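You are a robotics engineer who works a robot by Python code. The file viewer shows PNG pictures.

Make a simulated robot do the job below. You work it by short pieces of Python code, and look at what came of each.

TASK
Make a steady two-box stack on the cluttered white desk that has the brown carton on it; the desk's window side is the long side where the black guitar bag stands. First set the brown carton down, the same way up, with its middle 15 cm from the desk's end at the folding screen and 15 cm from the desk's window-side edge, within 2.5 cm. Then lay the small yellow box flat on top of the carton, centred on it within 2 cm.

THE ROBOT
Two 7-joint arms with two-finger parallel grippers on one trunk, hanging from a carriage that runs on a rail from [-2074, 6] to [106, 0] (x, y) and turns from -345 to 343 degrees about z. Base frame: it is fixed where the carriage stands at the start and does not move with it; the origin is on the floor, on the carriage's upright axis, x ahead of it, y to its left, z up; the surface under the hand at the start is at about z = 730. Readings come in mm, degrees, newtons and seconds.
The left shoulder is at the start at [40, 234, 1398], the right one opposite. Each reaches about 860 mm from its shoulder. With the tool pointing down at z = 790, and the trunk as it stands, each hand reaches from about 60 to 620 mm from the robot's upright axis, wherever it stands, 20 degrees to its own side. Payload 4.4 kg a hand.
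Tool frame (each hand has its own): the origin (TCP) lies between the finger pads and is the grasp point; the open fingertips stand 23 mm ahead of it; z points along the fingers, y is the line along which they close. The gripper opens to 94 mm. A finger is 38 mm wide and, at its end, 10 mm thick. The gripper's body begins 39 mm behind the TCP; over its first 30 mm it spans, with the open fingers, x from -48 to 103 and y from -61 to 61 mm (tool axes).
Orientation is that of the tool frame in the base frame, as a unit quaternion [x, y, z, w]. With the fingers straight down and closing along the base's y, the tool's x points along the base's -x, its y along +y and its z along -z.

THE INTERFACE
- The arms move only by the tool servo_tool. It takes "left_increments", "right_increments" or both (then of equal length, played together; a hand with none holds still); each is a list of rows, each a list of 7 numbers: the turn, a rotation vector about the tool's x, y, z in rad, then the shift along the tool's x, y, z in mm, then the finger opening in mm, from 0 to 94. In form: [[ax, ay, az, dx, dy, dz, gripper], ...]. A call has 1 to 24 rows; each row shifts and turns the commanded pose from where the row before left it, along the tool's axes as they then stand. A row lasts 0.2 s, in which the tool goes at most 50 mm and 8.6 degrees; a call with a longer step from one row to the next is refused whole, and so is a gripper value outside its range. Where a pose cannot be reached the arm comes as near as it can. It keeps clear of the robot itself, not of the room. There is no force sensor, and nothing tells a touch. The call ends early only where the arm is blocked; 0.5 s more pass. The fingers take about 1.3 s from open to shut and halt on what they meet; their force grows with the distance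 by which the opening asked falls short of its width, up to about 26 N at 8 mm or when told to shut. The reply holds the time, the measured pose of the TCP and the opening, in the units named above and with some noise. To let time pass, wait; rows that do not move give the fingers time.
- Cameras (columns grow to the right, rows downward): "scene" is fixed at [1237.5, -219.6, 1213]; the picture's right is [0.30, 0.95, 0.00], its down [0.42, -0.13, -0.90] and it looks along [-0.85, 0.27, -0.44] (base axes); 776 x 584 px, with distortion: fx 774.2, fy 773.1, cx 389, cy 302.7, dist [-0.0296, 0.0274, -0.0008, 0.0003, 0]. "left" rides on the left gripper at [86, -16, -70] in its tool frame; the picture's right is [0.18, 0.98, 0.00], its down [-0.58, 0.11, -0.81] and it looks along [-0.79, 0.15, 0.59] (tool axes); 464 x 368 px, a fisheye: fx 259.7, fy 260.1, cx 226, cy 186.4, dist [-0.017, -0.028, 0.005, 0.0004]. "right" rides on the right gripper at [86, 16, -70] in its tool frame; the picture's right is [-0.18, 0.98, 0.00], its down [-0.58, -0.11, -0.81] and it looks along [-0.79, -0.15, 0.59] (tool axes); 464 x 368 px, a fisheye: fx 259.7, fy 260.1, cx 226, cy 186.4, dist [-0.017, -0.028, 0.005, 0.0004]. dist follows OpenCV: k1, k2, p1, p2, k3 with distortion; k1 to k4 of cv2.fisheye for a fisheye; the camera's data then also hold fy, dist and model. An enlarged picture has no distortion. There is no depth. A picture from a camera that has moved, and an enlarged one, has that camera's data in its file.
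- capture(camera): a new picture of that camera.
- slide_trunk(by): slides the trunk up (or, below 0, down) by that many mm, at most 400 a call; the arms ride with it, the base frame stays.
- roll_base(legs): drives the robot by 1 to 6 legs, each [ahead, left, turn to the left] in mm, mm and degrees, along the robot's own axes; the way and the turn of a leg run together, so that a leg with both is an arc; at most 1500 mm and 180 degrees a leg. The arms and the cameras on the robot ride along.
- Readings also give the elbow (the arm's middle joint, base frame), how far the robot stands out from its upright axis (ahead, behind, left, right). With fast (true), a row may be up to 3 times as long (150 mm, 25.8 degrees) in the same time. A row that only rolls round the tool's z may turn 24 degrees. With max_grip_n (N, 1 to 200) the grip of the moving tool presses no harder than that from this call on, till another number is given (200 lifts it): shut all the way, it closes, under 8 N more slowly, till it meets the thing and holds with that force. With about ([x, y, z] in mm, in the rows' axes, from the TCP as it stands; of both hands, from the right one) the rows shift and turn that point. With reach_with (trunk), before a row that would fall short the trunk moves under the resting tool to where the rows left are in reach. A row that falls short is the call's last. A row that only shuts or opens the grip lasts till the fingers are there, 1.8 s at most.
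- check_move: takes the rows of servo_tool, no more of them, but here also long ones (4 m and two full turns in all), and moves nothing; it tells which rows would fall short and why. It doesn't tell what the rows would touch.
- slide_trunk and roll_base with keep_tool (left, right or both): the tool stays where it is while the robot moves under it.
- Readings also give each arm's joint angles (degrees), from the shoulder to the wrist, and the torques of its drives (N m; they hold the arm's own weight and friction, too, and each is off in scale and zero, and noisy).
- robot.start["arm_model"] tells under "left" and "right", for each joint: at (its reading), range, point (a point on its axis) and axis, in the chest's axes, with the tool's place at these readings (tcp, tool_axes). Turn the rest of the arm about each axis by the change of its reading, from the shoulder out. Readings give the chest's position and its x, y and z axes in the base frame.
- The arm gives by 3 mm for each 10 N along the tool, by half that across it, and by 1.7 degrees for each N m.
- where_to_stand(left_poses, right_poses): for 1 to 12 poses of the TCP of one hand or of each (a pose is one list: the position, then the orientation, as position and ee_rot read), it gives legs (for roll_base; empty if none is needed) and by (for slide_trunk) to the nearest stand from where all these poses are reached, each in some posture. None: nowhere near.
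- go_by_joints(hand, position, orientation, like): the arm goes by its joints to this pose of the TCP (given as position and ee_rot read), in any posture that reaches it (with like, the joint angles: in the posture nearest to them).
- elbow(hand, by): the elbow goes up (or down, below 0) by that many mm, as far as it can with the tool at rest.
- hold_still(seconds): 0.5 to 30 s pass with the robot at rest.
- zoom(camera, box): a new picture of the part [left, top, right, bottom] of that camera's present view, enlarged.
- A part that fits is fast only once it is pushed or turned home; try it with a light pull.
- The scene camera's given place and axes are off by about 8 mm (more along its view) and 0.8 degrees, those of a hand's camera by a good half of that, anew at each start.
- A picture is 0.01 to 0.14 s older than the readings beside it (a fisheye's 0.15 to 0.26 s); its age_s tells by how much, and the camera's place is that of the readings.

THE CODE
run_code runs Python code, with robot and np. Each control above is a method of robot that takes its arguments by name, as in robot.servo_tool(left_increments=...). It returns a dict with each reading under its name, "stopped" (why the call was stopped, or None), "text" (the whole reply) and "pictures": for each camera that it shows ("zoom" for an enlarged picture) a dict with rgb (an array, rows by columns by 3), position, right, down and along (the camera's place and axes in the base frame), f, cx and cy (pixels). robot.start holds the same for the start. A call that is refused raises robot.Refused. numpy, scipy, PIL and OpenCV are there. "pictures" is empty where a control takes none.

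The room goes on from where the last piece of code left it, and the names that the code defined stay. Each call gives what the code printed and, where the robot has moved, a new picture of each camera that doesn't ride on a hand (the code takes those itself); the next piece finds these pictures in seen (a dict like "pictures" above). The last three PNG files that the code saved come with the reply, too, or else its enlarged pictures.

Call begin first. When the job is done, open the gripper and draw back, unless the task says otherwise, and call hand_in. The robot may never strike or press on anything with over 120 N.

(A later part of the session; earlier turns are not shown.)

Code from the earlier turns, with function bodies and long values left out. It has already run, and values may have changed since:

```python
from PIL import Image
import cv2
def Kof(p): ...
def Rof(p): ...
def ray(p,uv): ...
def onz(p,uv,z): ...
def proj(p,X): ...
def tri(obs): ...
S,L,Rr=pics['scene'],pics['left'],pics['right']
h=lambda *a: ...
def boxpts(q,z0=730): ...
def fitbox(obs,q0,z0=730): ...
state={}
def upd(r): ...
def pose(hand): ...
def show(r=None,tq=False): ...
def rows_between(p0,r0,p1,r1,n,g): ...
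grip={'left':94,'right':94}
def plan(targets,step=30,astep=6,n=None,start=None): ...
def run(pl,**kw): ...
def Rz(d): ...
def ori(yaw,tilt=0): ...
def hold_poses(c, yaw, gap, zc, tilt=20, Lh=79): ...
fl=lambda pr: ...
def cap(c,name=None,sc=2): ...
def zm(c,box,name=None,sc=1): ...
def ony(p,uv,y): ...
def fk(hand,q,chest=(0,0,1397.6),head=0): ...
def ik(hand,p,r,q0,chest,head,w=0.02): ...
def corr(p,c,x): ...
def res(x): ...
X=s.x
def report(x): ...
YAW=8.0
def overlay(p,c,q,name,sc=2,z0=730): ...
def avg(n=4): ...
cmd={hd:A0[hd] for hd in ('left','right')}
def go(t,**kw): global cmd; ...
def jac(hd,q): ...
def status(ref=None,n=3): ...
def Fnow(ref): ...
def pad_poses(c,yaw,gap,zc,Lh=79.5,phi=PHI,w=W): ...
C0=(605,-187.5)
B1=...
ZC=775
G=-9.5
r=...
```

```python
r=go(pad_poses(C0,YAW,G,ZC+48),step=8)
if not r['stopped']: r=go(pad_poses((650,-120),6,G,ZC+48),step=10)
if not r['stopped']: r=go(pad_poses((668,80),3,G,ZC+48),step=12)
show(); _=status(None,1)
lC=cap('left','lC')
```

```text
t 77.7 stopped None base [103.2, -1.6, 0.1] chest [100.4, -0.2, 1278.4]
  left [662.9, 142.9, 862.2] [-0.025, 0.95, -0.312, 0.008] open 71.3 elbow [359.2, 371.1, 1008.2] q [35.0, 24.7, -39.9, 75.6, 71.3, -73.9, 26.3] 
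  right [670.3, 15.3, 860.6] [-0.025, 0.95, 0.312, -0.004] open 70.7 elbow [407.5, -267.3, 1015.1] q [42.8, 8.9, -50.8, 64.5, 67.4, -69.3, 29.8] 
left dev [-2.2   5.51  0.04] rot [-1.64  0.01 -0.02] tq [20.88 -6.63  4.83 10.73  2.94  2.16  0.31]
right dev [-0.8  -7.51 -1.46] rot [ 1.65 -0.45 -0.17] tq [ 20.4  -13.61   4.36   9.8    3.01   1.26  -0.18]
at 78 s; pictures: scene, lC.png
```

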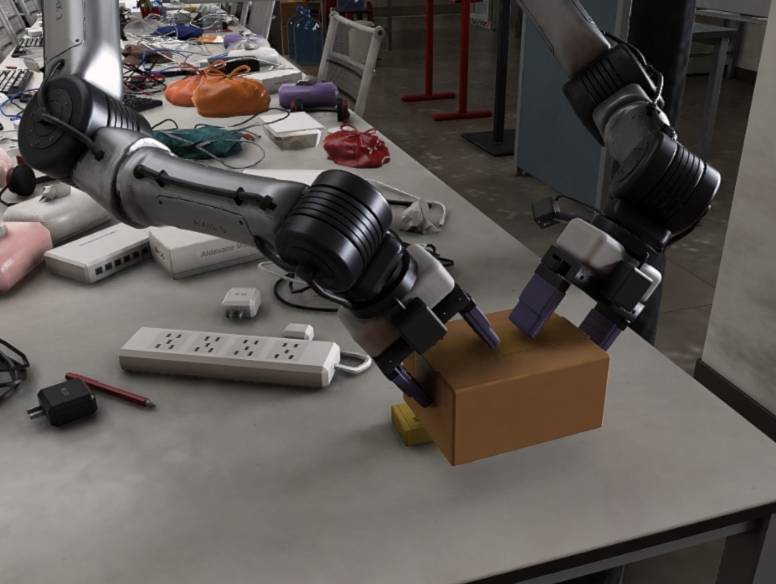

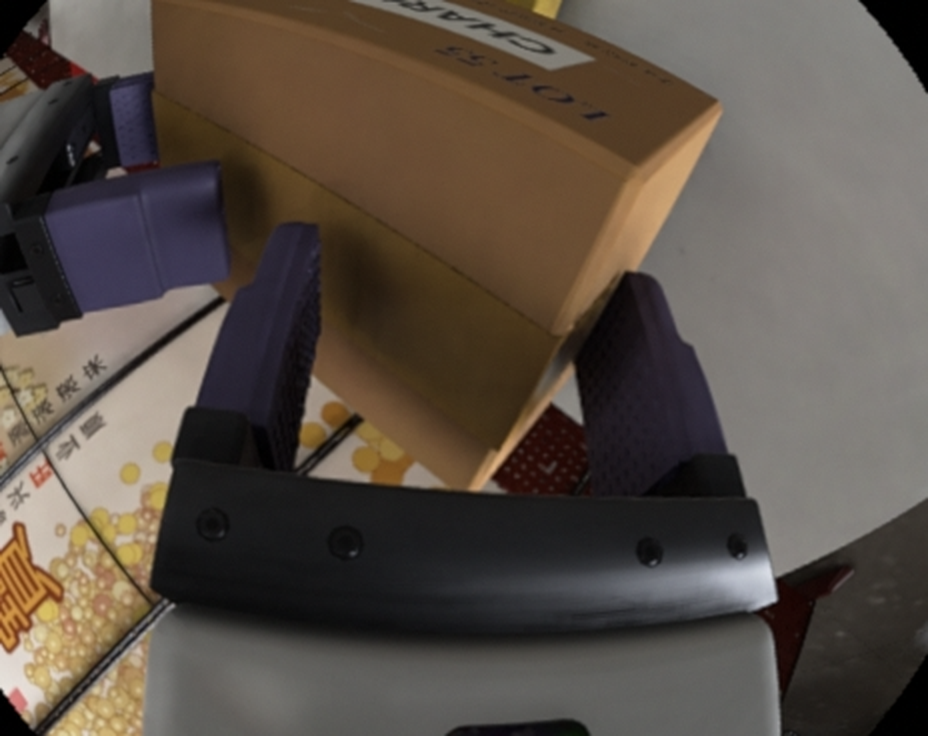

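```python
TG=(672,213); YT=0
r=go(pad_poses((671,160),1,G,ZC+48),step=10); show()
el=np.array(state['left_elbow']); print('elbow to bag corner',np.hypot(el[0]-290,el[1]-495))
st=cmd; PL={'left_increments':[],'right_increments':[]}
for w in [pad_poses(TG,YT,G,ZC+40),pad_poses(TG,YT,G,ZC+15),pad_poses(TG,YT,G,ZC-3),pad_poses(TG,YT,20,ZC)]:
    p_=plan(w,n=3,start=st); st=w
    for k in PL: PL[k]+=p_[k]
tx=robot.check_move(**PL)['text']; print(tx)
if not r['stopped'] and 'every row' in tx:
    r=go(pad_poses(TG,YT,G,ZC+40),step=8); show()
    if not r['stopped']: r=go(pad_poses(TG,YT,G,ZC+15),step=6)
    show(); _=status(None,2)
lD=cap('left','lD')
```

```text
t 80.4 stopped None base [103.2, -1.7, 0.1] chest [100.6, 1.1, 1279.5]
  left [667.2, 223.5, 861.8] [-0.009, 0.95, -0.312, 0.002] open 71.2 elbow [353.4, 406.3, 1019.6] q [35.0, 30.3, -36.6, 71.7, 77.1, -77.3, 16.1] 
  right [670.3, 96.0, 858.7] [-0.01, 0.95, 0.313, 0.0] open 70.6 elbow [420.2, -206.2, 1030.1] q [45.4, -0.7, -53.7, 55.4, 64.3, -64.5, 33.6] 
elbow to bag corner 109.02866595533486
every row is in reach
t 82.5 stopped None base [103.3, -1.7, 0.1] chest [100.7, 0.8, 1279.5]
  left [669.6, 277.7, 854.5] [-0.002, 0.95, -0.313, 0.001] open 71.2 elbow [349.9, 423.4, 1029.7] q [35.2, 32.9, -34.6, 66.5, 80.1, -79.1, 8.0] 
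  right [671.1, 148.6, 847.5] [-0.003, 0.951, 0.31, 0.002] open 70.6 elbow [420.7, -149.5, 1049.2] q [47.5, -9.3, -54.0, 43.4, 62.6, -60.2, 32.0] 
t 83.8 stopped None base [103.2, -1.7, 0.1] chest [100.4, 0.9, 1279.5]
  left [668.8, 277.5, 829.8] [0.0, 0.95, -0.313, 0.0] open 70.9 elbow [351.8, 412.9, 1024.8] q [35.1, 31.2, -34.9, 61.8, 79.7, -77.6, 4.3] 
  right [670.0, 150.0, 823.0] [-0.001, 0.95, 0.312, 0.002] open 70.3 elbow [421.2, -134.1, 1050.5] q [47.4, -11.7, -53.0, 36.2, 63.8, -57.2, 26.7] 
left dev [-3.1   7.03  0.84] rot [-1.64 -0.02 -0.05] tq [19.73 -2.51  4.37  9.96  3.2   0.63  0.22]
right dev [-1.85 -5.63 -5.76] rot [ 1.64 -0.14 -0.29] tq [ 21.99 -17.62   4.14  10.05   2.44   1.15  -0.25]
at 85 s; pictures: scene, lD.png
```

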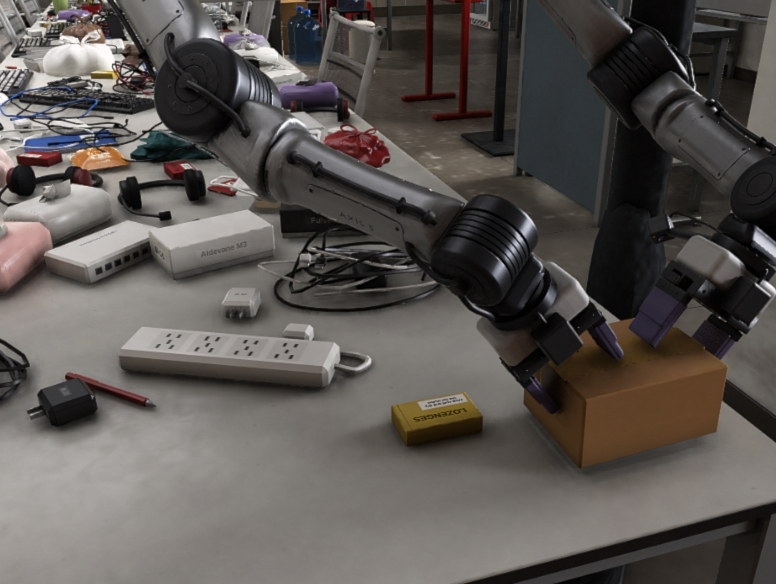

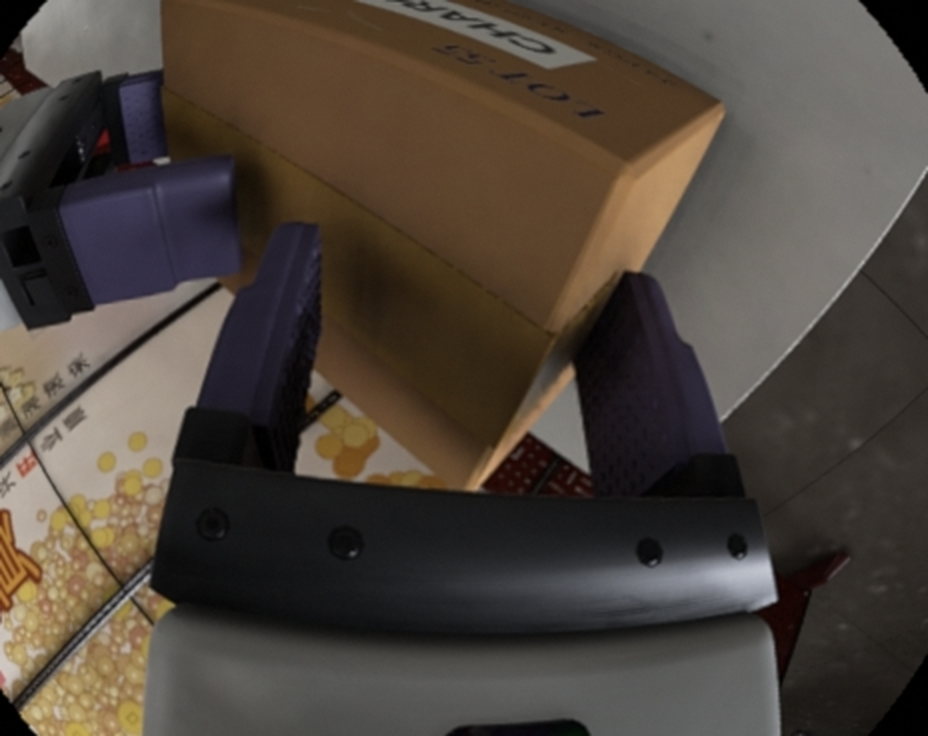

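```python
TG=(673,213)
def mix(g,zl,zr): return {'left':pad_poses(TG,YT,g,zl)['left'],'right':pad_poses(TG,YT,g,zr)['right']}
r=go(mix(G,ZC+7,ZC+11),n=3); D1=status(None,1)
r=go(mix(G,ZC-3,ZC+0),n=5); D2=status(D1,2)
zs=zm('scene',[480,300,776,520],'zs')
```

```text
left dev [-2.3   8.03 -0.26] rot [-1.64 -0.22  0.07] tq [20.17 -2.55  4.69  9.94  3.11  0.57  0.22]
right dev [-2.   -5.83 -3.16] rot [ 1.53 -0.32 -0.11] tq [ 21.87 -16.97   4.14   9.87   2.36   0.93  -0.27]
left dev [-2.6   7.03  2.34] rot [-1.64 -0.15 -0.07] tq [17.96 -2.9   3.29  8.64  2.66  0.73  0.15] F [ 1.2 -0.2 -5.5]
right dev [-1.2  -6.43 -1.86] rot [ 1.89 -0.25 -0.33] tq [ 18.54 -16.28   3.34   7.72   1.96   1.15  -0.28] F [ 3.1  3.5 -9.1]
at 89 s; pictures: scene, zs.png
```

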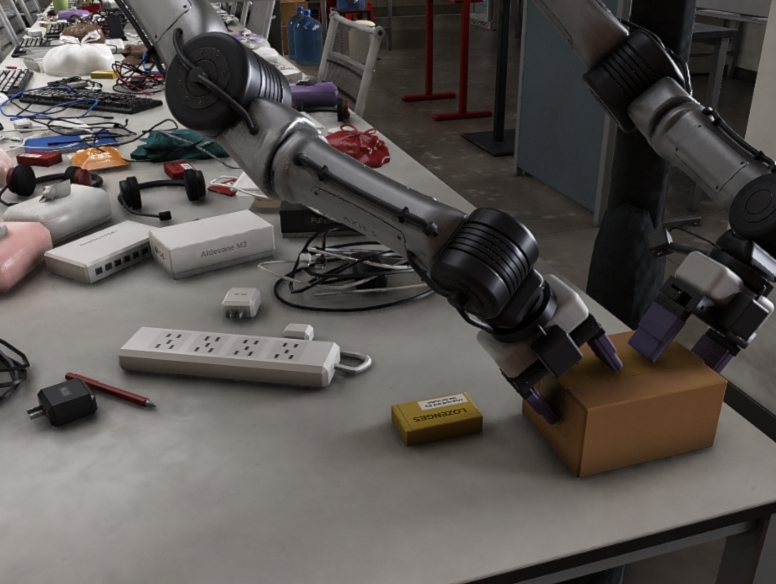

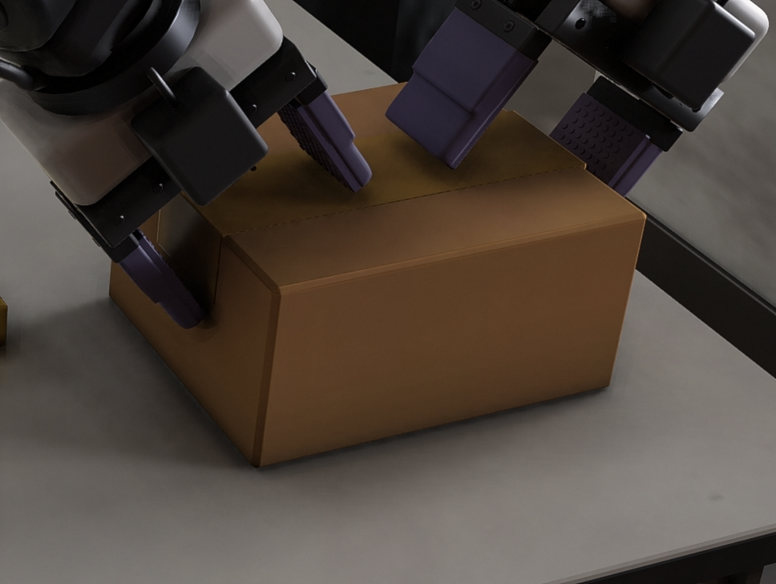

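```python
r=go(mix(1,ZC-1,ZC+2),n=5)
r=go(mix(13,ZC+1,ZC+3),n=3); show()
r=go(mix(15,ZC+60,ZC+62),step=12); show()
t=mix(15,ZC+85,ZC+85); t={'left':(t['left'][0]+[0,-90,0],t['left'][1]),'right':(t['right'][0]+[-20,-170,0],t['right'][1])}
r=go(t,step=25); show()
grip['right']=94
r=go({'right':((560,-260,930),ori(0,0)),'left':((640,170,930),ori(0,-10))},step=25); show()
l13=cap('left','l13'); z13=zm('scene',[480,300,776,560],'z13')
```

```text
t 91.7 stopped None base [103.2, -1.6, 0.1] chest [100.7, 0.9, 1279.5]
  left [670.2, 294.1, 815.3] [0.0, 0.946, -0.326, 0.0] open 68.3 elbow [354.0, 410.4, 1025.7] q [35.5, 30.6, -33.8, 56.3, 81.4, -77.7, -1.1] 
  right [671.3, 134.1, 813.1] [-0.004, 0.947, 0.322, 0.003] open 68.0 elbow [415.9, -147.0, 1040.1] q [46.0, -9.9, -51.7, 37.2, 64.9, -57.1, 23.7] 
t 93.8 stopped None base [103.2, -1.6, 0.1] chest [102.2, -0.6, 1279.4]
  left [672.5, 295.6, 875.1] [0.001, 0.946, -0.326, 0.001] open 68.3 elbow [349.5, 437.6, 1041.7] q [36.5, 35.2, -34.1, 66.7, 83.5, -81.1, 7.1] 
  right [671.2, 133.4, 872.8] [-0.004, 0.947, 0.322, 0.003] open 68.0 elbow [424.7, -176.2, 1038.6] q [46.8, -4.9, -53.9, 52.8, 63.2, -63.3, 35.7] 
t 96.4 stopped None base [103.2, -1.6, 0.1] chest [101.9, -0.2, 1279.8]
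  left [670.9, 206.0, 899.3] [0.001, 0.946, -0.326, 0.001] open 68.3 elbow [359.5, 408.8, 1029.5] q [37.1, 30.4, -36.7, 75.7, 78.7, -79.7, 19.9] 
  right [650.5, -37.1, 896.9] [-0.004, 0.947, 0.322, 0.003] open 68.0 elbow [389.9, -332.1, 1012.3] q [39.8, 18.6, -48.6, 79.8, 69.5, -72.0, 36.6] 
t 99.0 stopped None base [103.2, -1.7, 0.1] chest [101.5, 0.9, 1278.5]
  left [638.3, 171.1, 930.6] [0.001, 0.997, 0.002, -0.083] open 68.3 elbow [416.2, 379.3, 1067.3] q [49.0, 26.3, -55.0, 84.5, 59.0, -104.8, 45.2] 
  right [559.7, -258.7, 928.2] [0.0, 1.0, -0.003, 0.005] open 94.0 elbow [325.7, -493.5, 1081.2] q [39.6, 47.1, -54.7, 109.3, 57.5, -94.8, 50.1]
at 99 s; pictures: scene, l13.png, z13.png
```

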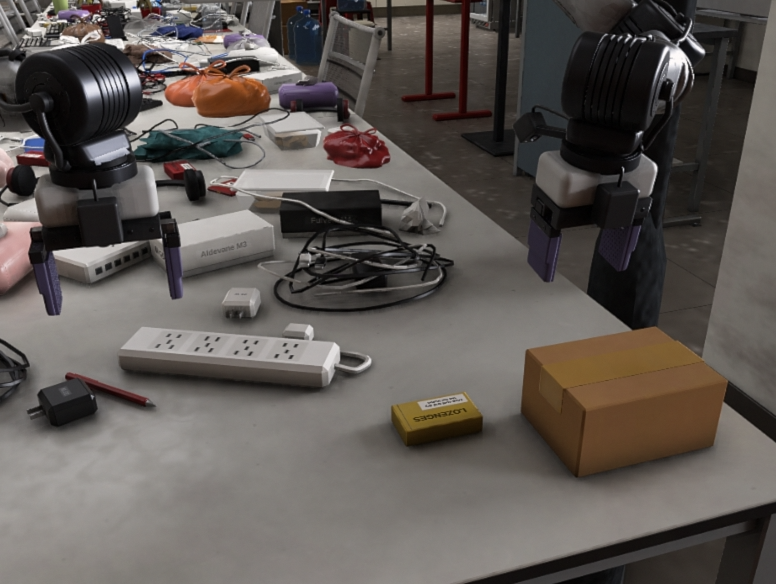

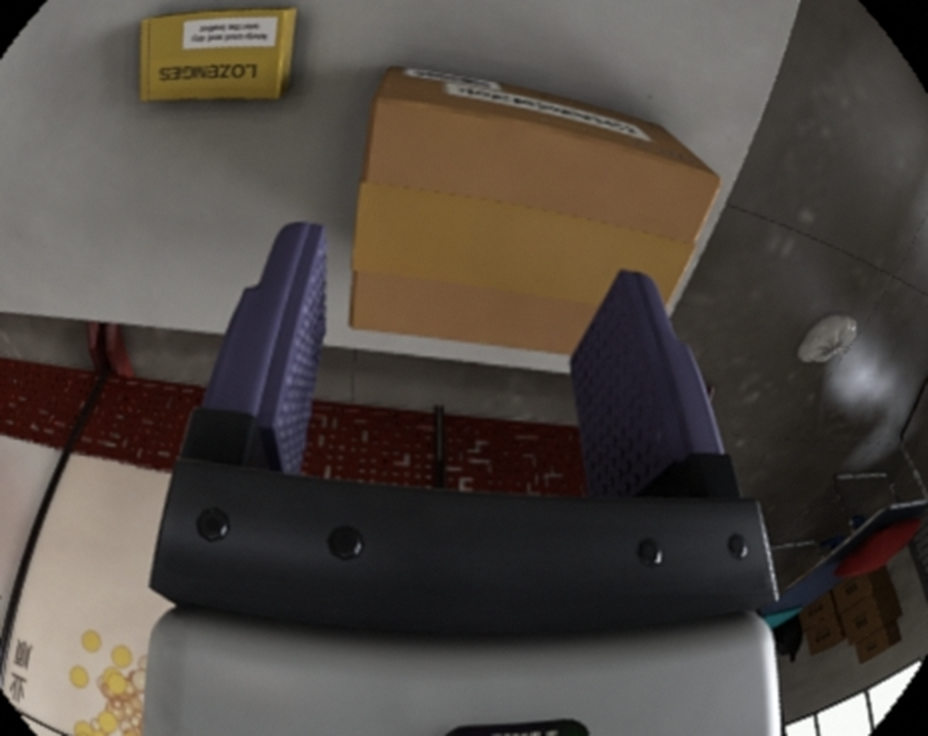

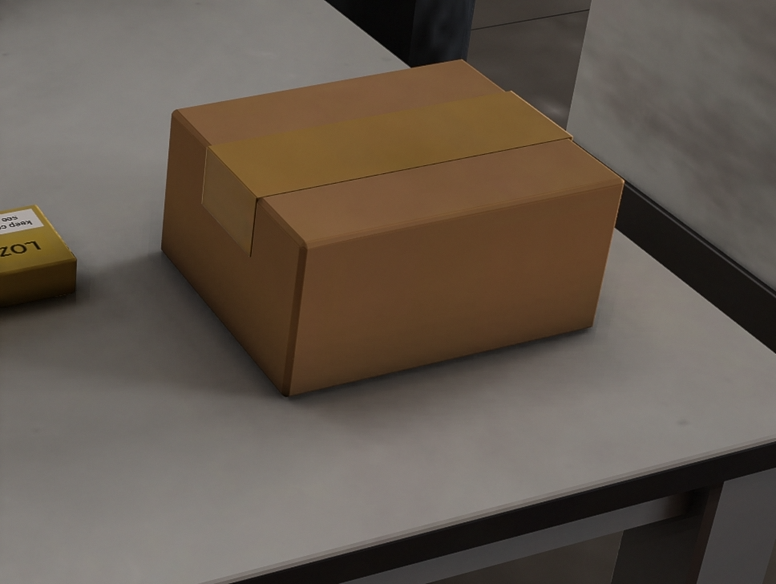

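```python
zc_=corr(z13,'scene',X); lc_=corr(l13,'left',X)
oa=(zc_,dict(At=(173,110),Bt=(463,59),Ct=(625,181),Dt=(303,247),Ab=(161,250),Db=(288,396),Cb=(593,326)))
ob=(lc_,dict(Ab=h(389,66),At=h(374,99),Bt=h(721,179),Dt=h(350,328),Bb=h(661,125)))
def dline(P,c):
    P=P[:,:2]; m=P.mean(0); d=np.linalg.svd(P-m)[2][0]; return abs(d[0]*(c[1]-m[1])-d[1]*(c[0]-m[0]))
for o,side,end in ((oa,[(327,0),(411,67),(618,231),(775,350)],[(222,583),(775,440)]),(ob,[h(800,0),h(770,100),h(730,195),h(672,312)],[h(0,311),h(215,333),h(330,346),h(568,372)])):
    q,e=fitbox([o],[670,213,0,159,119,79]); Ps=onz(o[0],side,730); Pe=onz(o[0],end,730)
    print(q,e,'to side',dline(Ps,q[:2]),'to end',dline(Pe,q[:2])); print(Ps[:,:2].round(0).tolist(),Pe[:,:2].round(0).tolist())
```

```text
[676.31 214.61  -0.91 160.22 119.43  78.52] 1.0555502544102915 to side 145.25036252318242 to end 149.08487771534115
[[398.0, 367.0], [494.0, 364.0], [677.0, 359.0], [779.0, 359.0]] [[823.0, 53.0], [827.0, 312.0]]
[675.41 216.46  -1.08 160.48 119.83  79.42] 0.1657313126300152 to side 148.21579815451733 to end 145.4078830741974
[[494.0, 368.0], [573.0, 368.0], [648.0, 366.0], [751.0, 363.0]] [[810.0, -212.0], [816.0, 23.0], [819.0, 114.0], [822.0, 299.0]]
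at 99 s; pictures: none, as the robot has not moved
```

```python
CT=np.array([675.5,215.5]); YB=np.array([609.4,38.0])
grip['left']=85
cmd['left']=avg(3)['left']
way=[{'left':((600,40,900),ori(40,0))},{'left':((*YB,850),ori(89.4,0))},{'left':((*YB,757),ori(89.4,0))},{'left':((*YB,870),ori(89.4,0))},{'left':((*CT,870),ori(89,0))},{'left':((*CT,835),ori(89,0))}]
st=cmd; PL={'left_increments':[]}
for w in way:
    w={'left':(np.array(w['left'][0],float),w['left'][1])}
    p_=plan(w,n=3,start=st); st=w; PL['left_increments']+=p_['left_increments']
tx=robot.check_move(**PL)['text']; print(tx)
if 'every row' in tx:
    r=go(way[0],step=25,astep=7); show()
    r=go(way[1],step=15,astep=7); show()
qy=[*YB,np.radians(-0.6),84.1,49.5,19.4]
l14=cap('left'); _=overlay(l14,'left',qy,'l14')
```

```text
every row is in reach
t 102.3 stopped None base [103.2, -1.7, 0.1] chest [101.5, 1.0, 1279.0]
  left [600.2, 38.3, 900.3] [-0.341, 0.94, 0.003, -0.002] open 85.1 elbow [399.7, 289.9, 1013.4] q [41.4, 12.5, -55.5, 88.7, 41.0, -103.4, 95.0] 
  right [559.9, -258.3, 928.3] [0.0, 1.0, -0.003, 0.005] open 94.0 elbow [325.7, -493.5, 1081.2] q [39.6, 47.1, -54.8, 109.2, 57.5, -94.7, 50.1] 
t 104.4 stopped None base [103.2, -1.6, 0.1] chest [101.4, 0.9, 1278.8]
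  left [608.8, 36.5, 850.2] [-0.703, 0.712, 0.002, -0.002] open 85.1 elbow [365.3, 251.7, 982.7] q [33.8, 6.3, -46.0, 80.6, 28.4, -100.7, 133.7] 
  right [559.7, -258.6, 928.3] [0.0, 1.0, -0.003, 0.005] open 94.0 elbow [325.7, -493.5, 1081.2] q [39.6, 47.1, -54.8, 109.2, 57.5, -94.8, 50.1]
at 104 s; pictures: scene, l14.png
```

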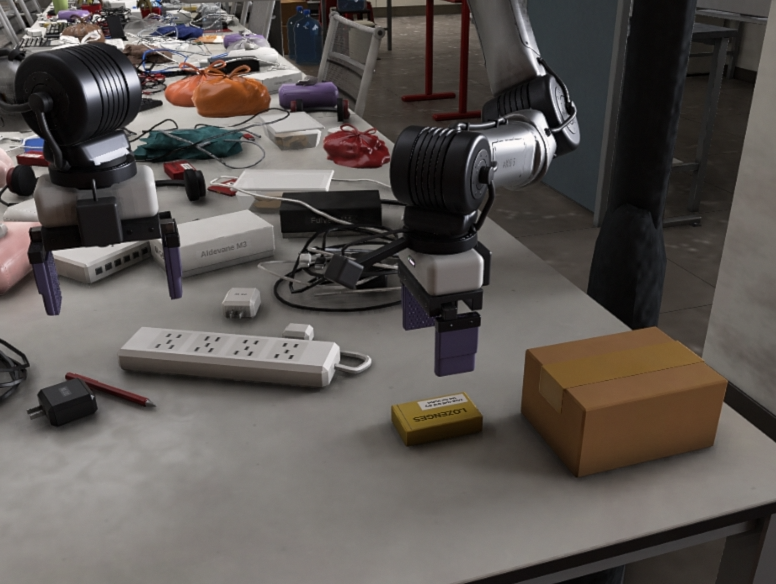

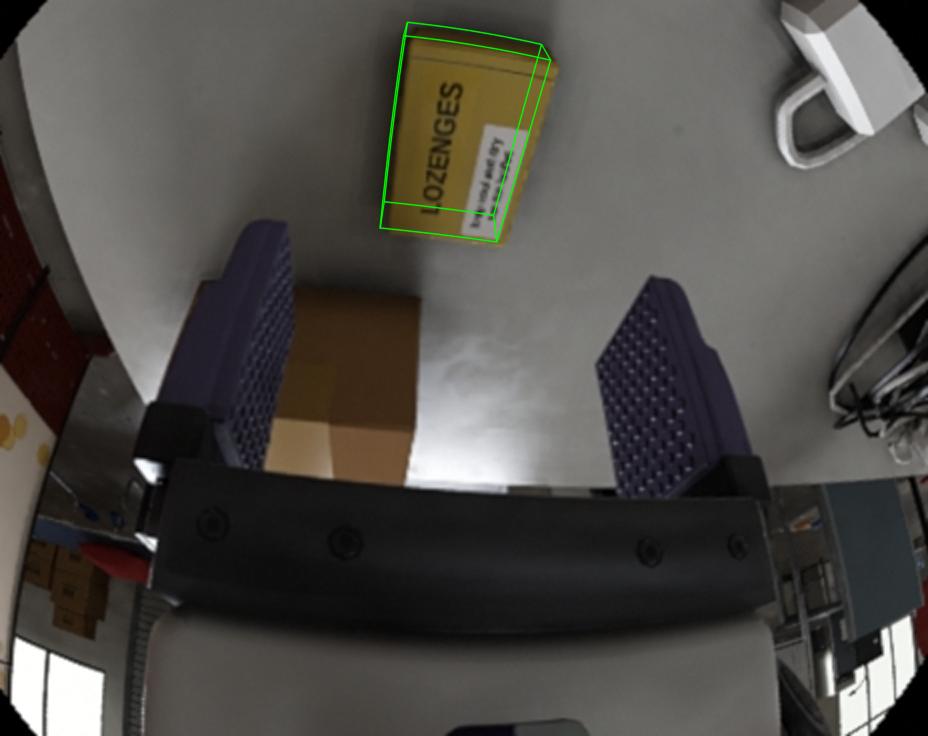

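```python
YB=np.array([608.8,40.0])
r=go({'left':((*YB,785),ori(89.4,0))},step=10); show()
l15=cap('left'); _=overlay(l15,'left',qy,'l15'); z15=zm('scene',[350,300,560,470],'z15')
```

```text
t 106.3 stopped None base [103.2, -1.6, 0.1] chest [101.5, 0.9, 1278.5]
  left [609.1, 39.7, 784.3] [-0.703, 0.712, 0.002, -0.002] open 85.1 elbow [356.8, 246.7, 972.2] q [32.1, 5.4, -47.9, 71.1, 26.9, -90.8, 131.2] 
  right [559.8, -258.6, 928.3] [0.0, 1.0, -0.003, 0.005] open 94.0 elbow [325.7, -493.5, 1081.2] q [39.6, 47.1, -54.7, 109.3, 57.5, -94.8, 50.1]
at 106 s; pictures: scene, l15.png, z15.png
```

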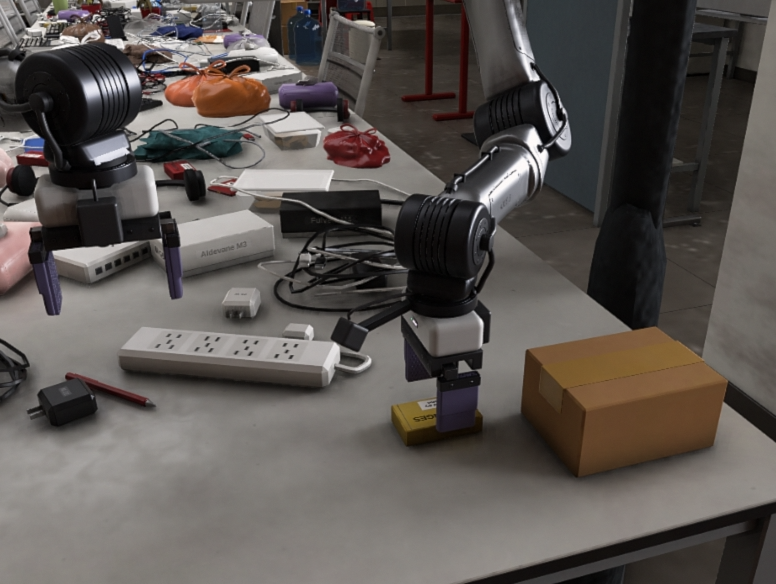

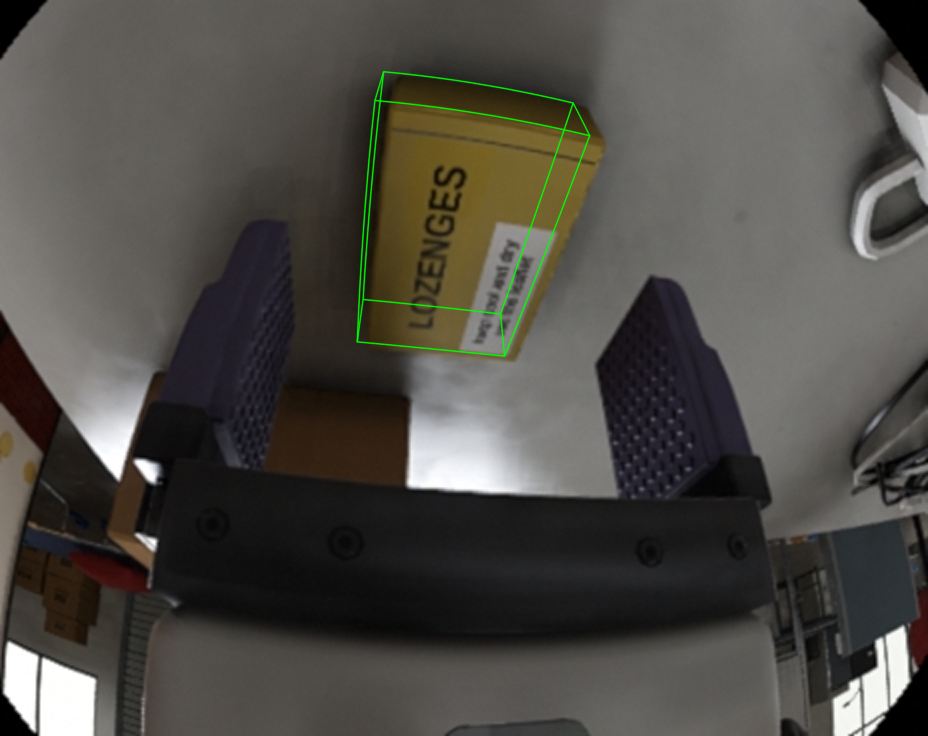

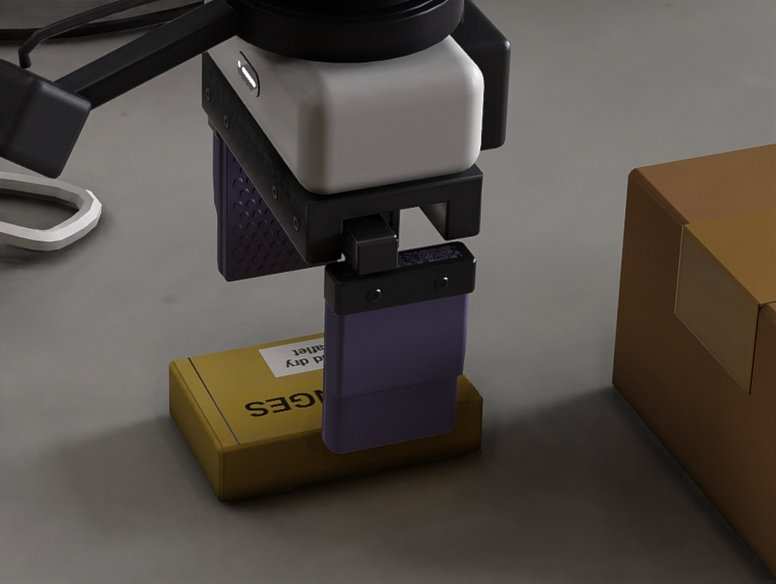

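```python
YB=np.array([606.8,40.0])
E0=avg(2)
r=go({'left':((*YB,758),ori(89.4,0))},step=6); show(); E1=status(E0,1)
if not r['stopped']:
    grip['left']=0
    r=upd(robot.servo_tool(left_increments=[[0,0,0,0,0,0,0]]*3,max_grip_n=10)); show()
    r=upd(robot.hold_still(seconds=0.7)); ZG=pose('left')[0][2]; print('opening',state['left_opening'],ZG)
    lG=cap('left','lG')
    if 42<state['left_opening']<54:
        r=go({'left':((*YB,785),ori(89.4,0))},step=7); show()
    lH=cap('left','lH'); z16=zm('scene',[350,300,560,470],'z16')
```

```text
t 108.8 stopped None base [103.2, -1.6, 0.1] chest [101.4, 0.9, 1278.5]
  left [605.5, 38.5, 757.3] [-0.703, 0.712, 0.002, -0.002] open 85.1 elbow [353.4, 241.9, 966.4] q [31.2, 4.4, -48.1, 66.7, 25.8, -86.6, 130.0] 
  right [559.6, -258.6, 928.2] [0.0, 1.0, -0.003, 0.005] open 94.0 elbow [325.7, -493.5, 1081.2] q [39.6, 47.1, -54.7, 109.3, 57.5, -94.8, 50.1] 
left dev [-1.1 -1.7 -0.5] rot [-0.24  0.08  0.13] tq [16.9  -2.73  3.4   6.94  0.15  0.05  0.14] F [-0.1 -0.5 -0.2]
right dev [-0.3  1.3 -1.7] rot [ 0.34 -0.57 -0.  ] tq [16.17  6.81  8.28  2.86 -0.07 -0.01 -0.21] F [-0.4 -0.1  0.6]
t 112.0 stopped None base [103.2, -1.6, 0.1] chest [101.4, 0.9, 1278.5]
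  left [605.7, 38.3, 757.6] [-0.703, 0.712, 0.002, -0.002] open 48.9 elbow [353.4, 241.9, 966.4] q [31.2, 4.4, -48.1, 66.7, 25.8, -86.6, 130.0] 
  right [559.7, -258.7, 928.3] [0.0, 1.0, -0.003, 0.005] open 94.0 elbow [325.7, -493.5, 1081.2] q [39.6, 47.1, -54.7, 109.3, 57.5, -94.8, 50.1] 
opening 48.9 757.6
t 113.9 stopped None base [103.2, -1.6, 0.1] chest [101.5, 0.9, 1278.5]
  left [604.9, 40.6, 784.8] [-0.703, 0.712, 0.001, -0.002] open 48.9 elbow [354.7, 246.9, 968.7] q [31.4, 5.4, -47.2, 71.9, 26.2, -91.2, 131.1] 
  right [559.7, -258.5, 928.2] [0.0, 1.0, -0.003, 0.005] open 94.0 elbow [325.7, -493.5, 1081.2] q [39.6, 47.1, -54.7, 109.3, 57.5, -94.8, 50.1]
at 114 s; pictures: scene, lG.png, lH.png, z16.png
```

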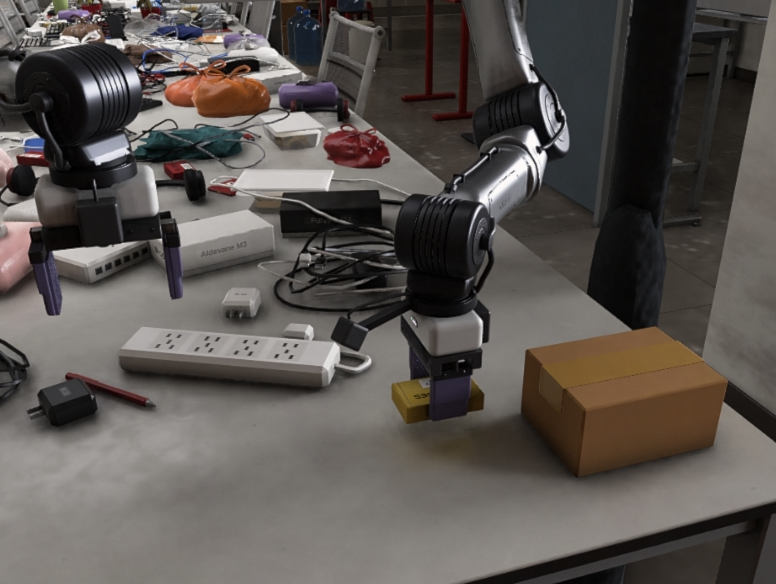

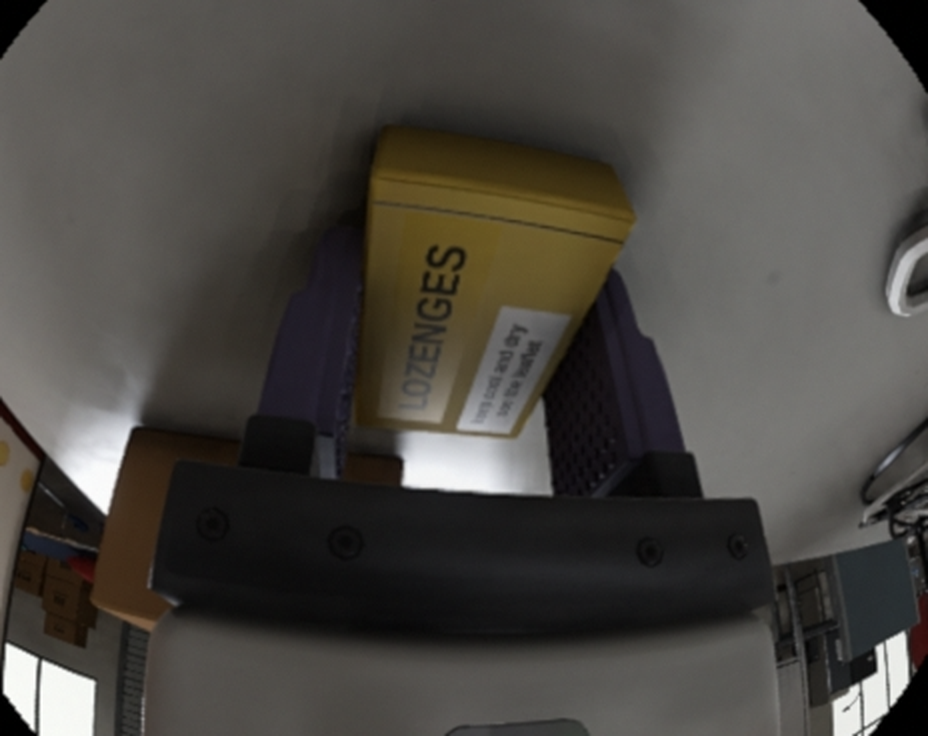

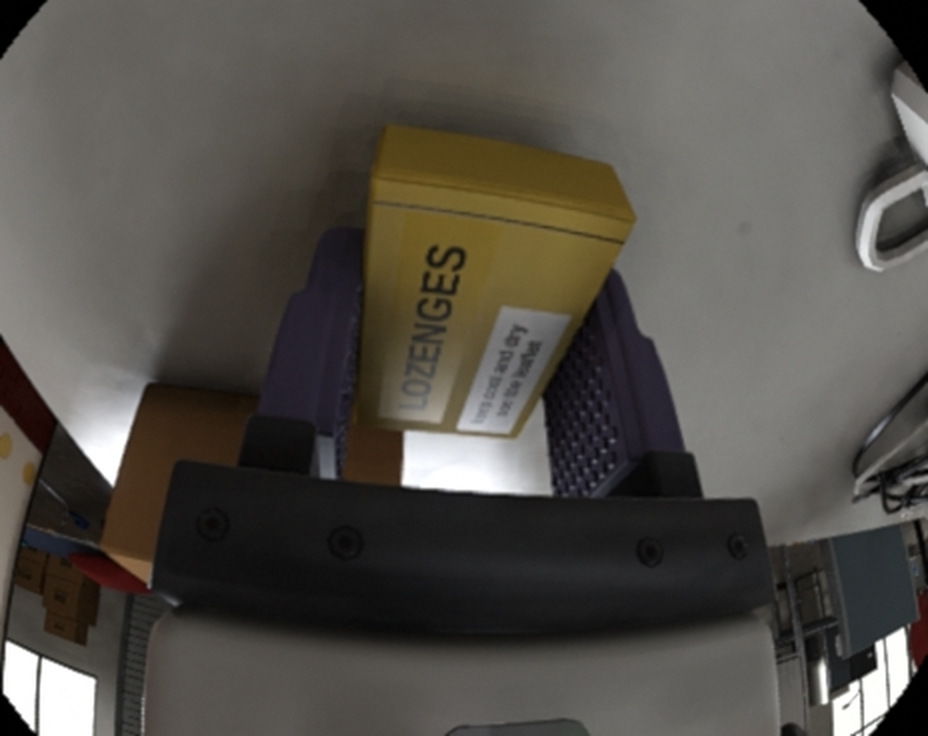

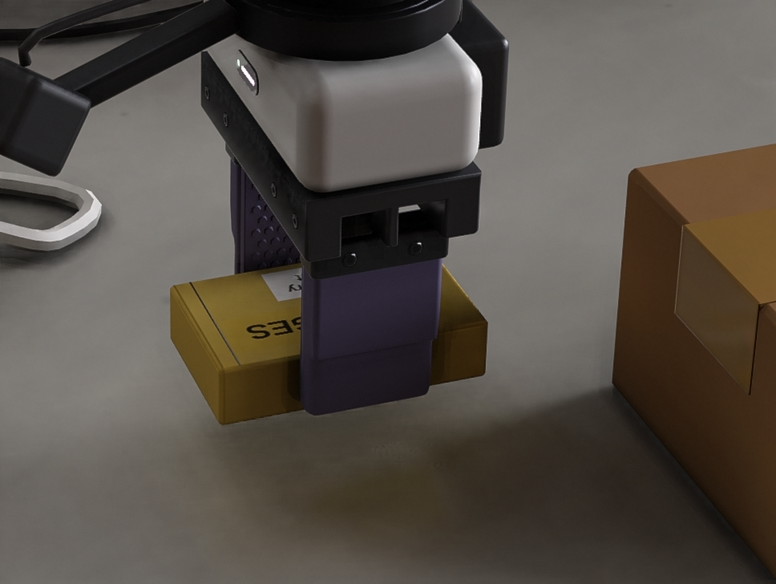

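```python
CT=np.array([673.5,215.0])
r=go({'left':((*YB,875),ori(89.4,0))},step=15)
if not r['stopped']: r=go({'left':((*CT,872),ori(89.2,0))},step=18)
if not r['stopped']: r=go({'left':((*CT,852),ori(89.2,0))},step=7)
show()
lI=cap('left','lI'); z17=zm('scene',[500,270,760,490],'z17')
```

```text
t 119.1 stopped None base [103.2, -1.6, 0.1] chest [101.3, 0.8, 1279.0]
  left [672.6, 214.4, 851.6] [-0.703, 0.712, 0.002, -0.002] open 48.9 elbow [373.0, 346.5, 1008.5] q [36.9, 20.5, -37.8, 74.4, 36.5, -95.6, 116.7] 
  right [559.5, -258.7, 928.2] [0.0, 1.0, -0.003, 0.005] open 94.0 elbow [331.3, -492.0, 1080.1] q [39.6, 47.1, -54.8, 109.2, 57.5, -94.7, 50.1]
at 119 s; pictures: scene, lI.png, z17.png
```

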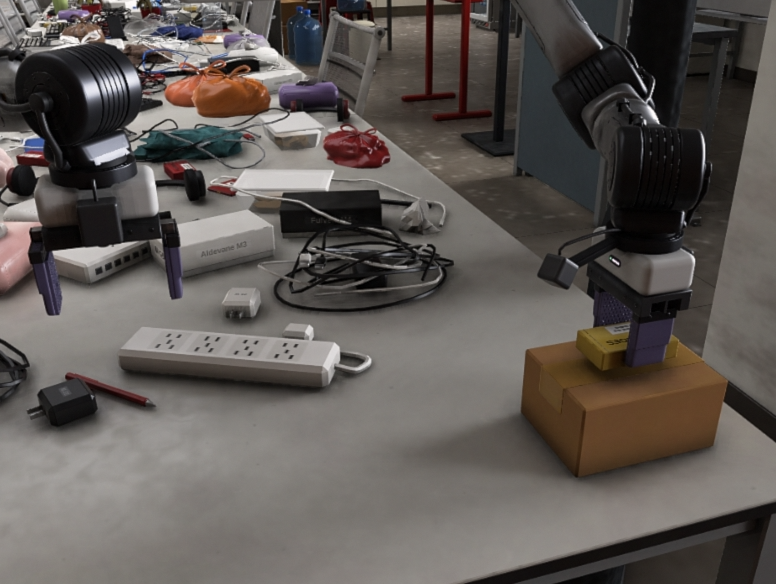

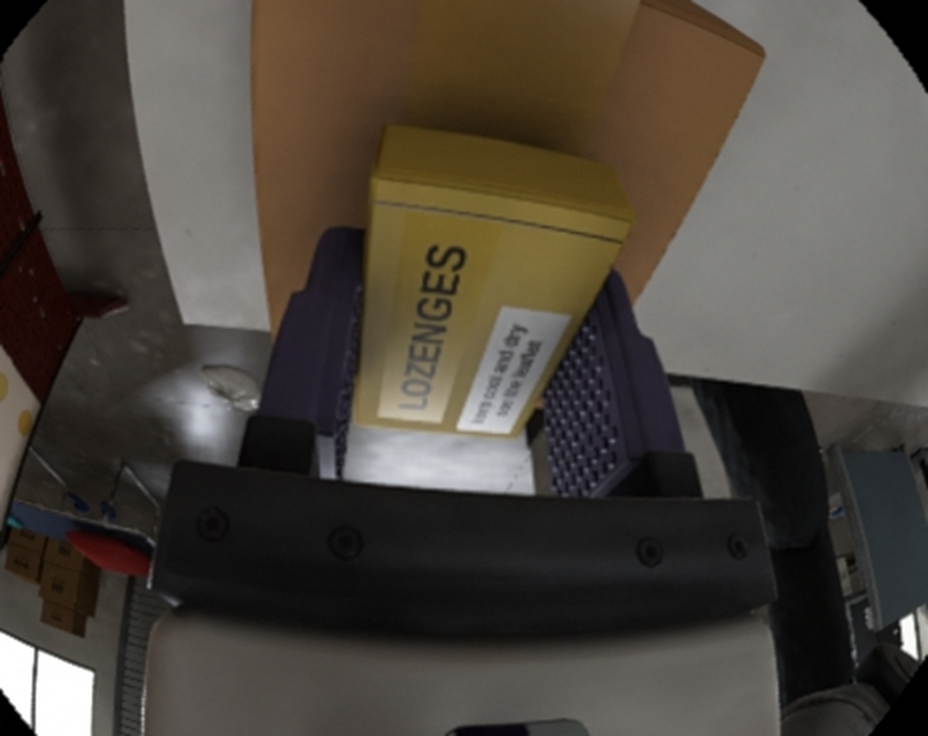

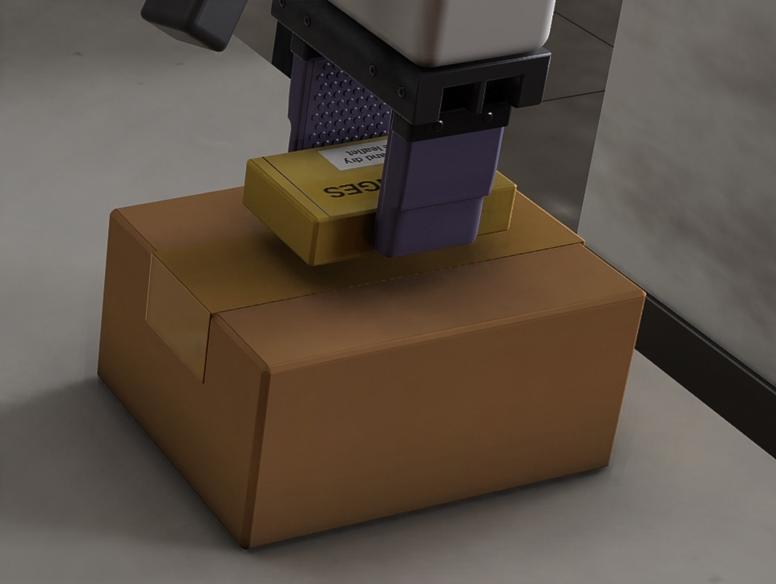

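```python
zc_=corr(z17,'scene',X)
print('carton',fitbox([(zc_,dict(At=(111,210),Ct=(646,292),Dt=(268,371),Ab=(98,374),Db=(248,548),Cb=(609,465)))],[670,213,0,159,119,79]))
print('yellow',fitbox([(zc_,dict(At=(246,160),Ab=(244,204),Dt=(317,221),Db=(313,265),Ct=(517,184),Cb=(512,230)))],[670,213,0,84,50,19],z0=824))
r=go({'left':((*CT,843),ori(89.2,0))},n=3); E2=avg(2)
for z in (840,838.5,837,835.5,834):
    r=go({'left':((*CT,z),ori(89.2,0))},n=1); A=avg(2)
    F=np.linalg.lstsq(jac('left',A['left_q'])[:3].T,A['left_tq']-E2['left_tq'],rcond=None)[0]
    print(z,A['left'][0],F)
    if F[2]<-2.0 or r['stopped']: break
z18=zm('scene',[560,310,700,400],'z18')
```

```text
carton (array([675.87, 214.67,  -0.67, 159.63, 119.78,  78.32]), np.float64(0.6680070326422016))
yellow (array([676.83, 214.42,  -0.96,  85.7 ,  49.31,  19.06]), np.float64(1.0992192374524976))
840 [672.4 213.5 838.4] [-0.08 -0.22 -0.07]
838.5 [672.2 213.9 837.3] [-0.15 -0.29  0.1 ]
837 [673.4 214.7 837.4] [ 0.74 -0.51 -3.29]
at 125 s; pictures: scene, z18.png
```

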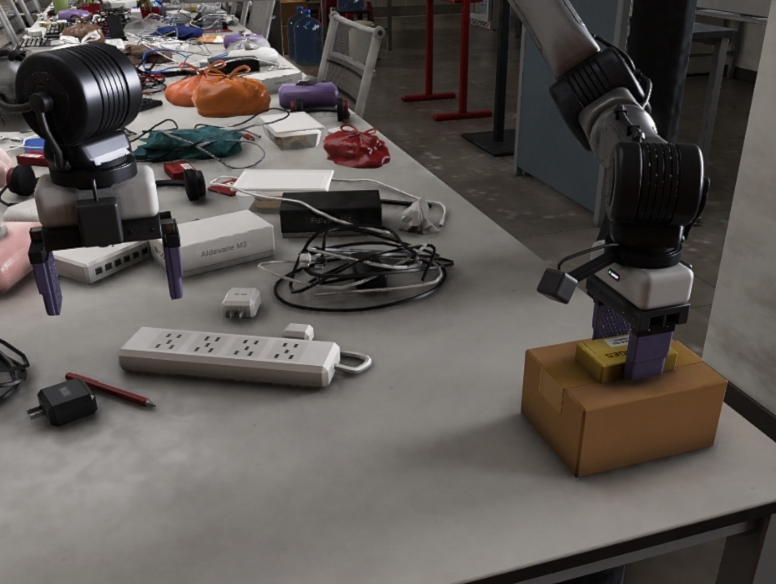

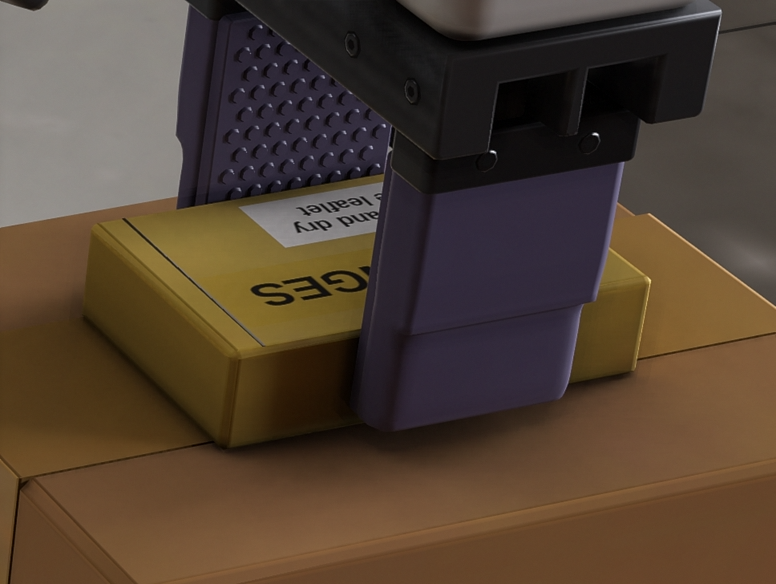

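```python
r=upd(robot.servo_tool(left_increments=[[0,0,0,0,0,0,g] for g in (54,60,70,85,85)])); grip['left']=85
r=upd(robot.hold_still(seconds=0.5)); print('opening',state['left_opening'])
if state['left_opening']>75:
    r=go({'left':((*CT,870),ori(89.2,0))},step=8)
    r=go({'left':((*CT,930),ori(89.2,0))},step=20); show()
    grip['left']=94
    r=go({'left':((610,130,970),ori(5,-5))},step=20,astep=7); show()
r=upd(robot.hold_still(seconds=3))
lJ=cap('left','lJ'); z19=zm('scene',[480,290,776,550],'z19')
```

```text
opening 84.6
t 130.2 stopped None base [103.3, -1.6, 0.1] chest [100.7, 0.5, 1279.8]
  left [674.1, 212.9, 928.5] [-0.703, 0.712, 0.001, -0.002] open 84.6 elbow [388.1, 362.6, 1028.2] q [40.5, 22.4, -35.8, 83.0, 40.0, -105.9, 120.0] 
  right [559.8, -258.8, 928.3] [0.0, 1.0, -0.003, 0.005] open 94.0 elbow [331.3, -492.0, 1080.1] q [39.6, 47.1, -54.7, 109.3, 57.5, -94.8, 50.1] 
t 133.2 stopped None base [103.3, -1.6, 0.1] chest [100.8, 0.4, 1279.2]
  left [610.3, 129.0, 969.9] [-0.043, 0.998, -0.001, -0.047] open 93.4 elbow [429.1, 390.1, 1090.4] q [54.2, 28.2, -62.9, 95.7, 64.3, -102.6, 62.9] 
  right [560.0, -258.6, 928.2] [0.0, 1.0, -0.003, 0.005] open 94.0 elbow [331.3, -492.0, 1080.1] q [39.5, 47.1, -54.8, 109.2, 57.5, -94.7, 50.1]
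at 136 s; pictures: scene, lJ.png, z19.png
```

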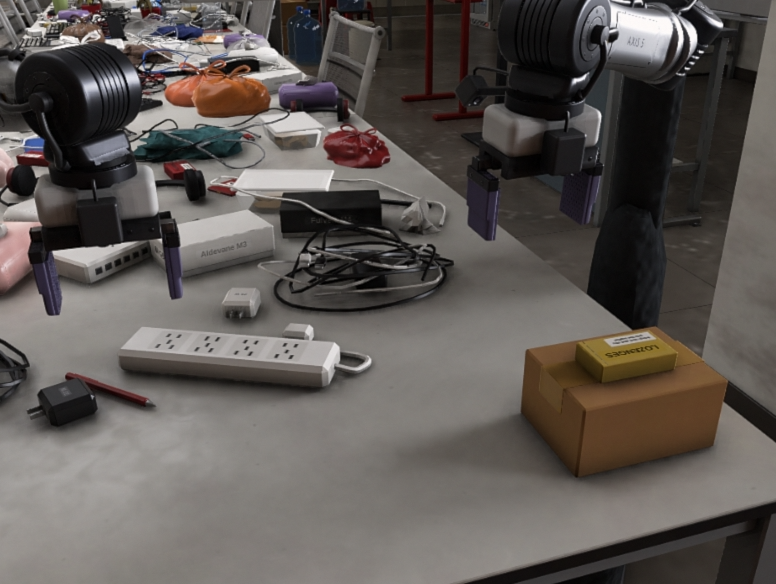

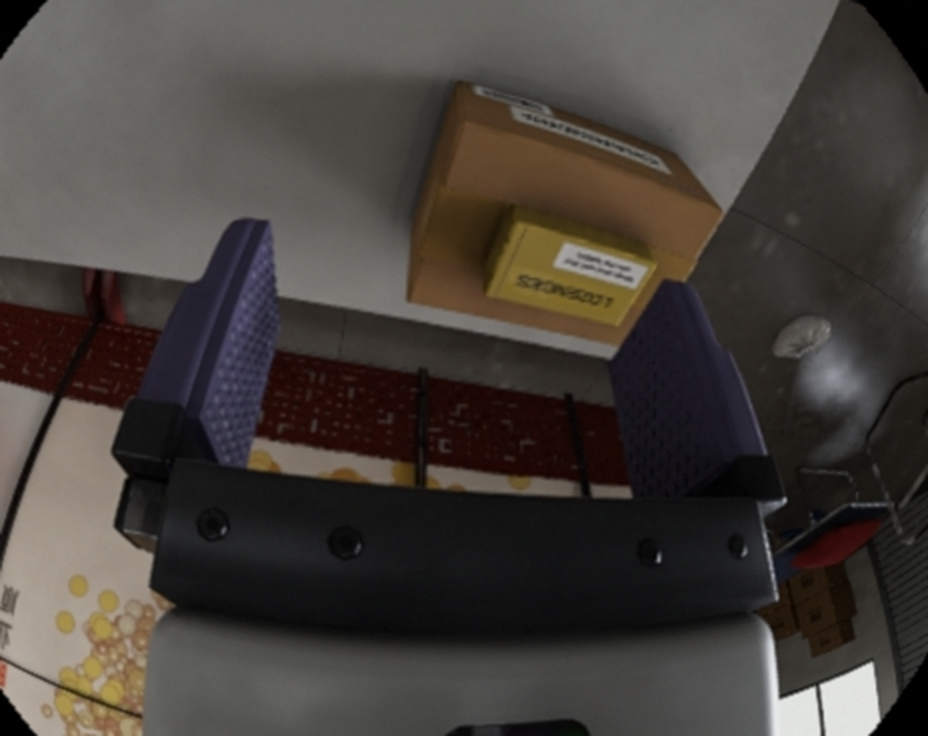

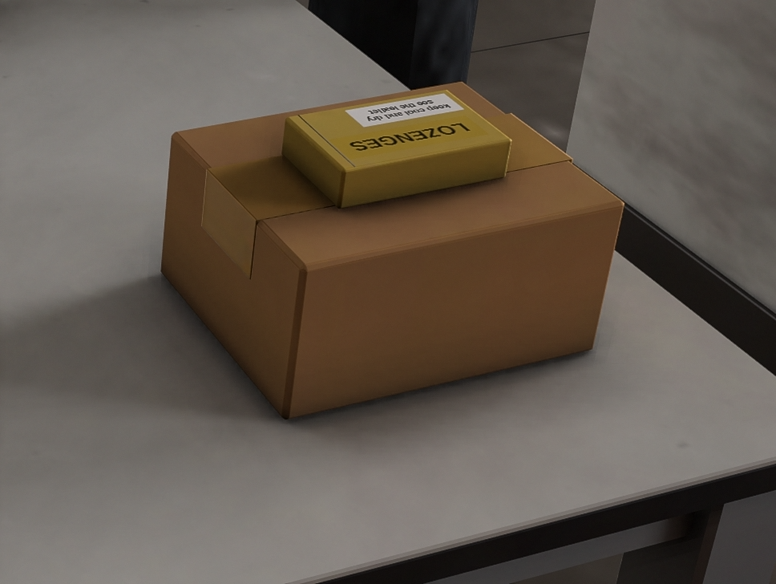

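```python
zc_=corr(z19,'scene',X)
q,e=fitbox([(zc_,dict(At=(173,133),Bt=(463,81),Ct=(625,203),Dt=(303,269),Ab=(161,272),Db=(288,418),Cb=(593,349)))],[670,213,0,159,119,79])
qy2,e2=fitbox([(zc_,dict(At=(286,117),Ab=(283,156),Dt=(344,170),Db=(340,208),Ct=(511,138),Cb=(506,177),Bt=(447,90)))],[670,213,0,84,50,19],z0=730+q[5]+0.5)
print('carton',q,e,'yellow',qy2,e2,'offset',qy2[:2]-q[:2])
print('to side',dline(onz(zc_,[(295,0),(411,89),(618,253),(775,372)],730),q[:2]),'to end',dline(onz(zc_,[(305,583),(775,462)],730),q[:2]))
Sn=cap('scene')
d=np.abs(cv2.GaussianBlur(Sn['rgb'],(5,5),0).astype(int)-cv2.GaussianBlur(S['rgb'],(5,5),0).astype(int)).max(2)
Image.fromarray(np.clip(d*4,0,255).astype(np.uint8)).save('diff.png')
```

```text
carton [676.3  214.69  -0.92 160.13 119.37  78.55] 1.0481369241966685 yellow [676.65 215.24  -0.93  85.36  48.66  19.88] 0.6271370448222425 offset [0.36 0.55]
to side 145.30732664138603 to end 148.76778550306213
at 136 s; pictures: diff.png
```

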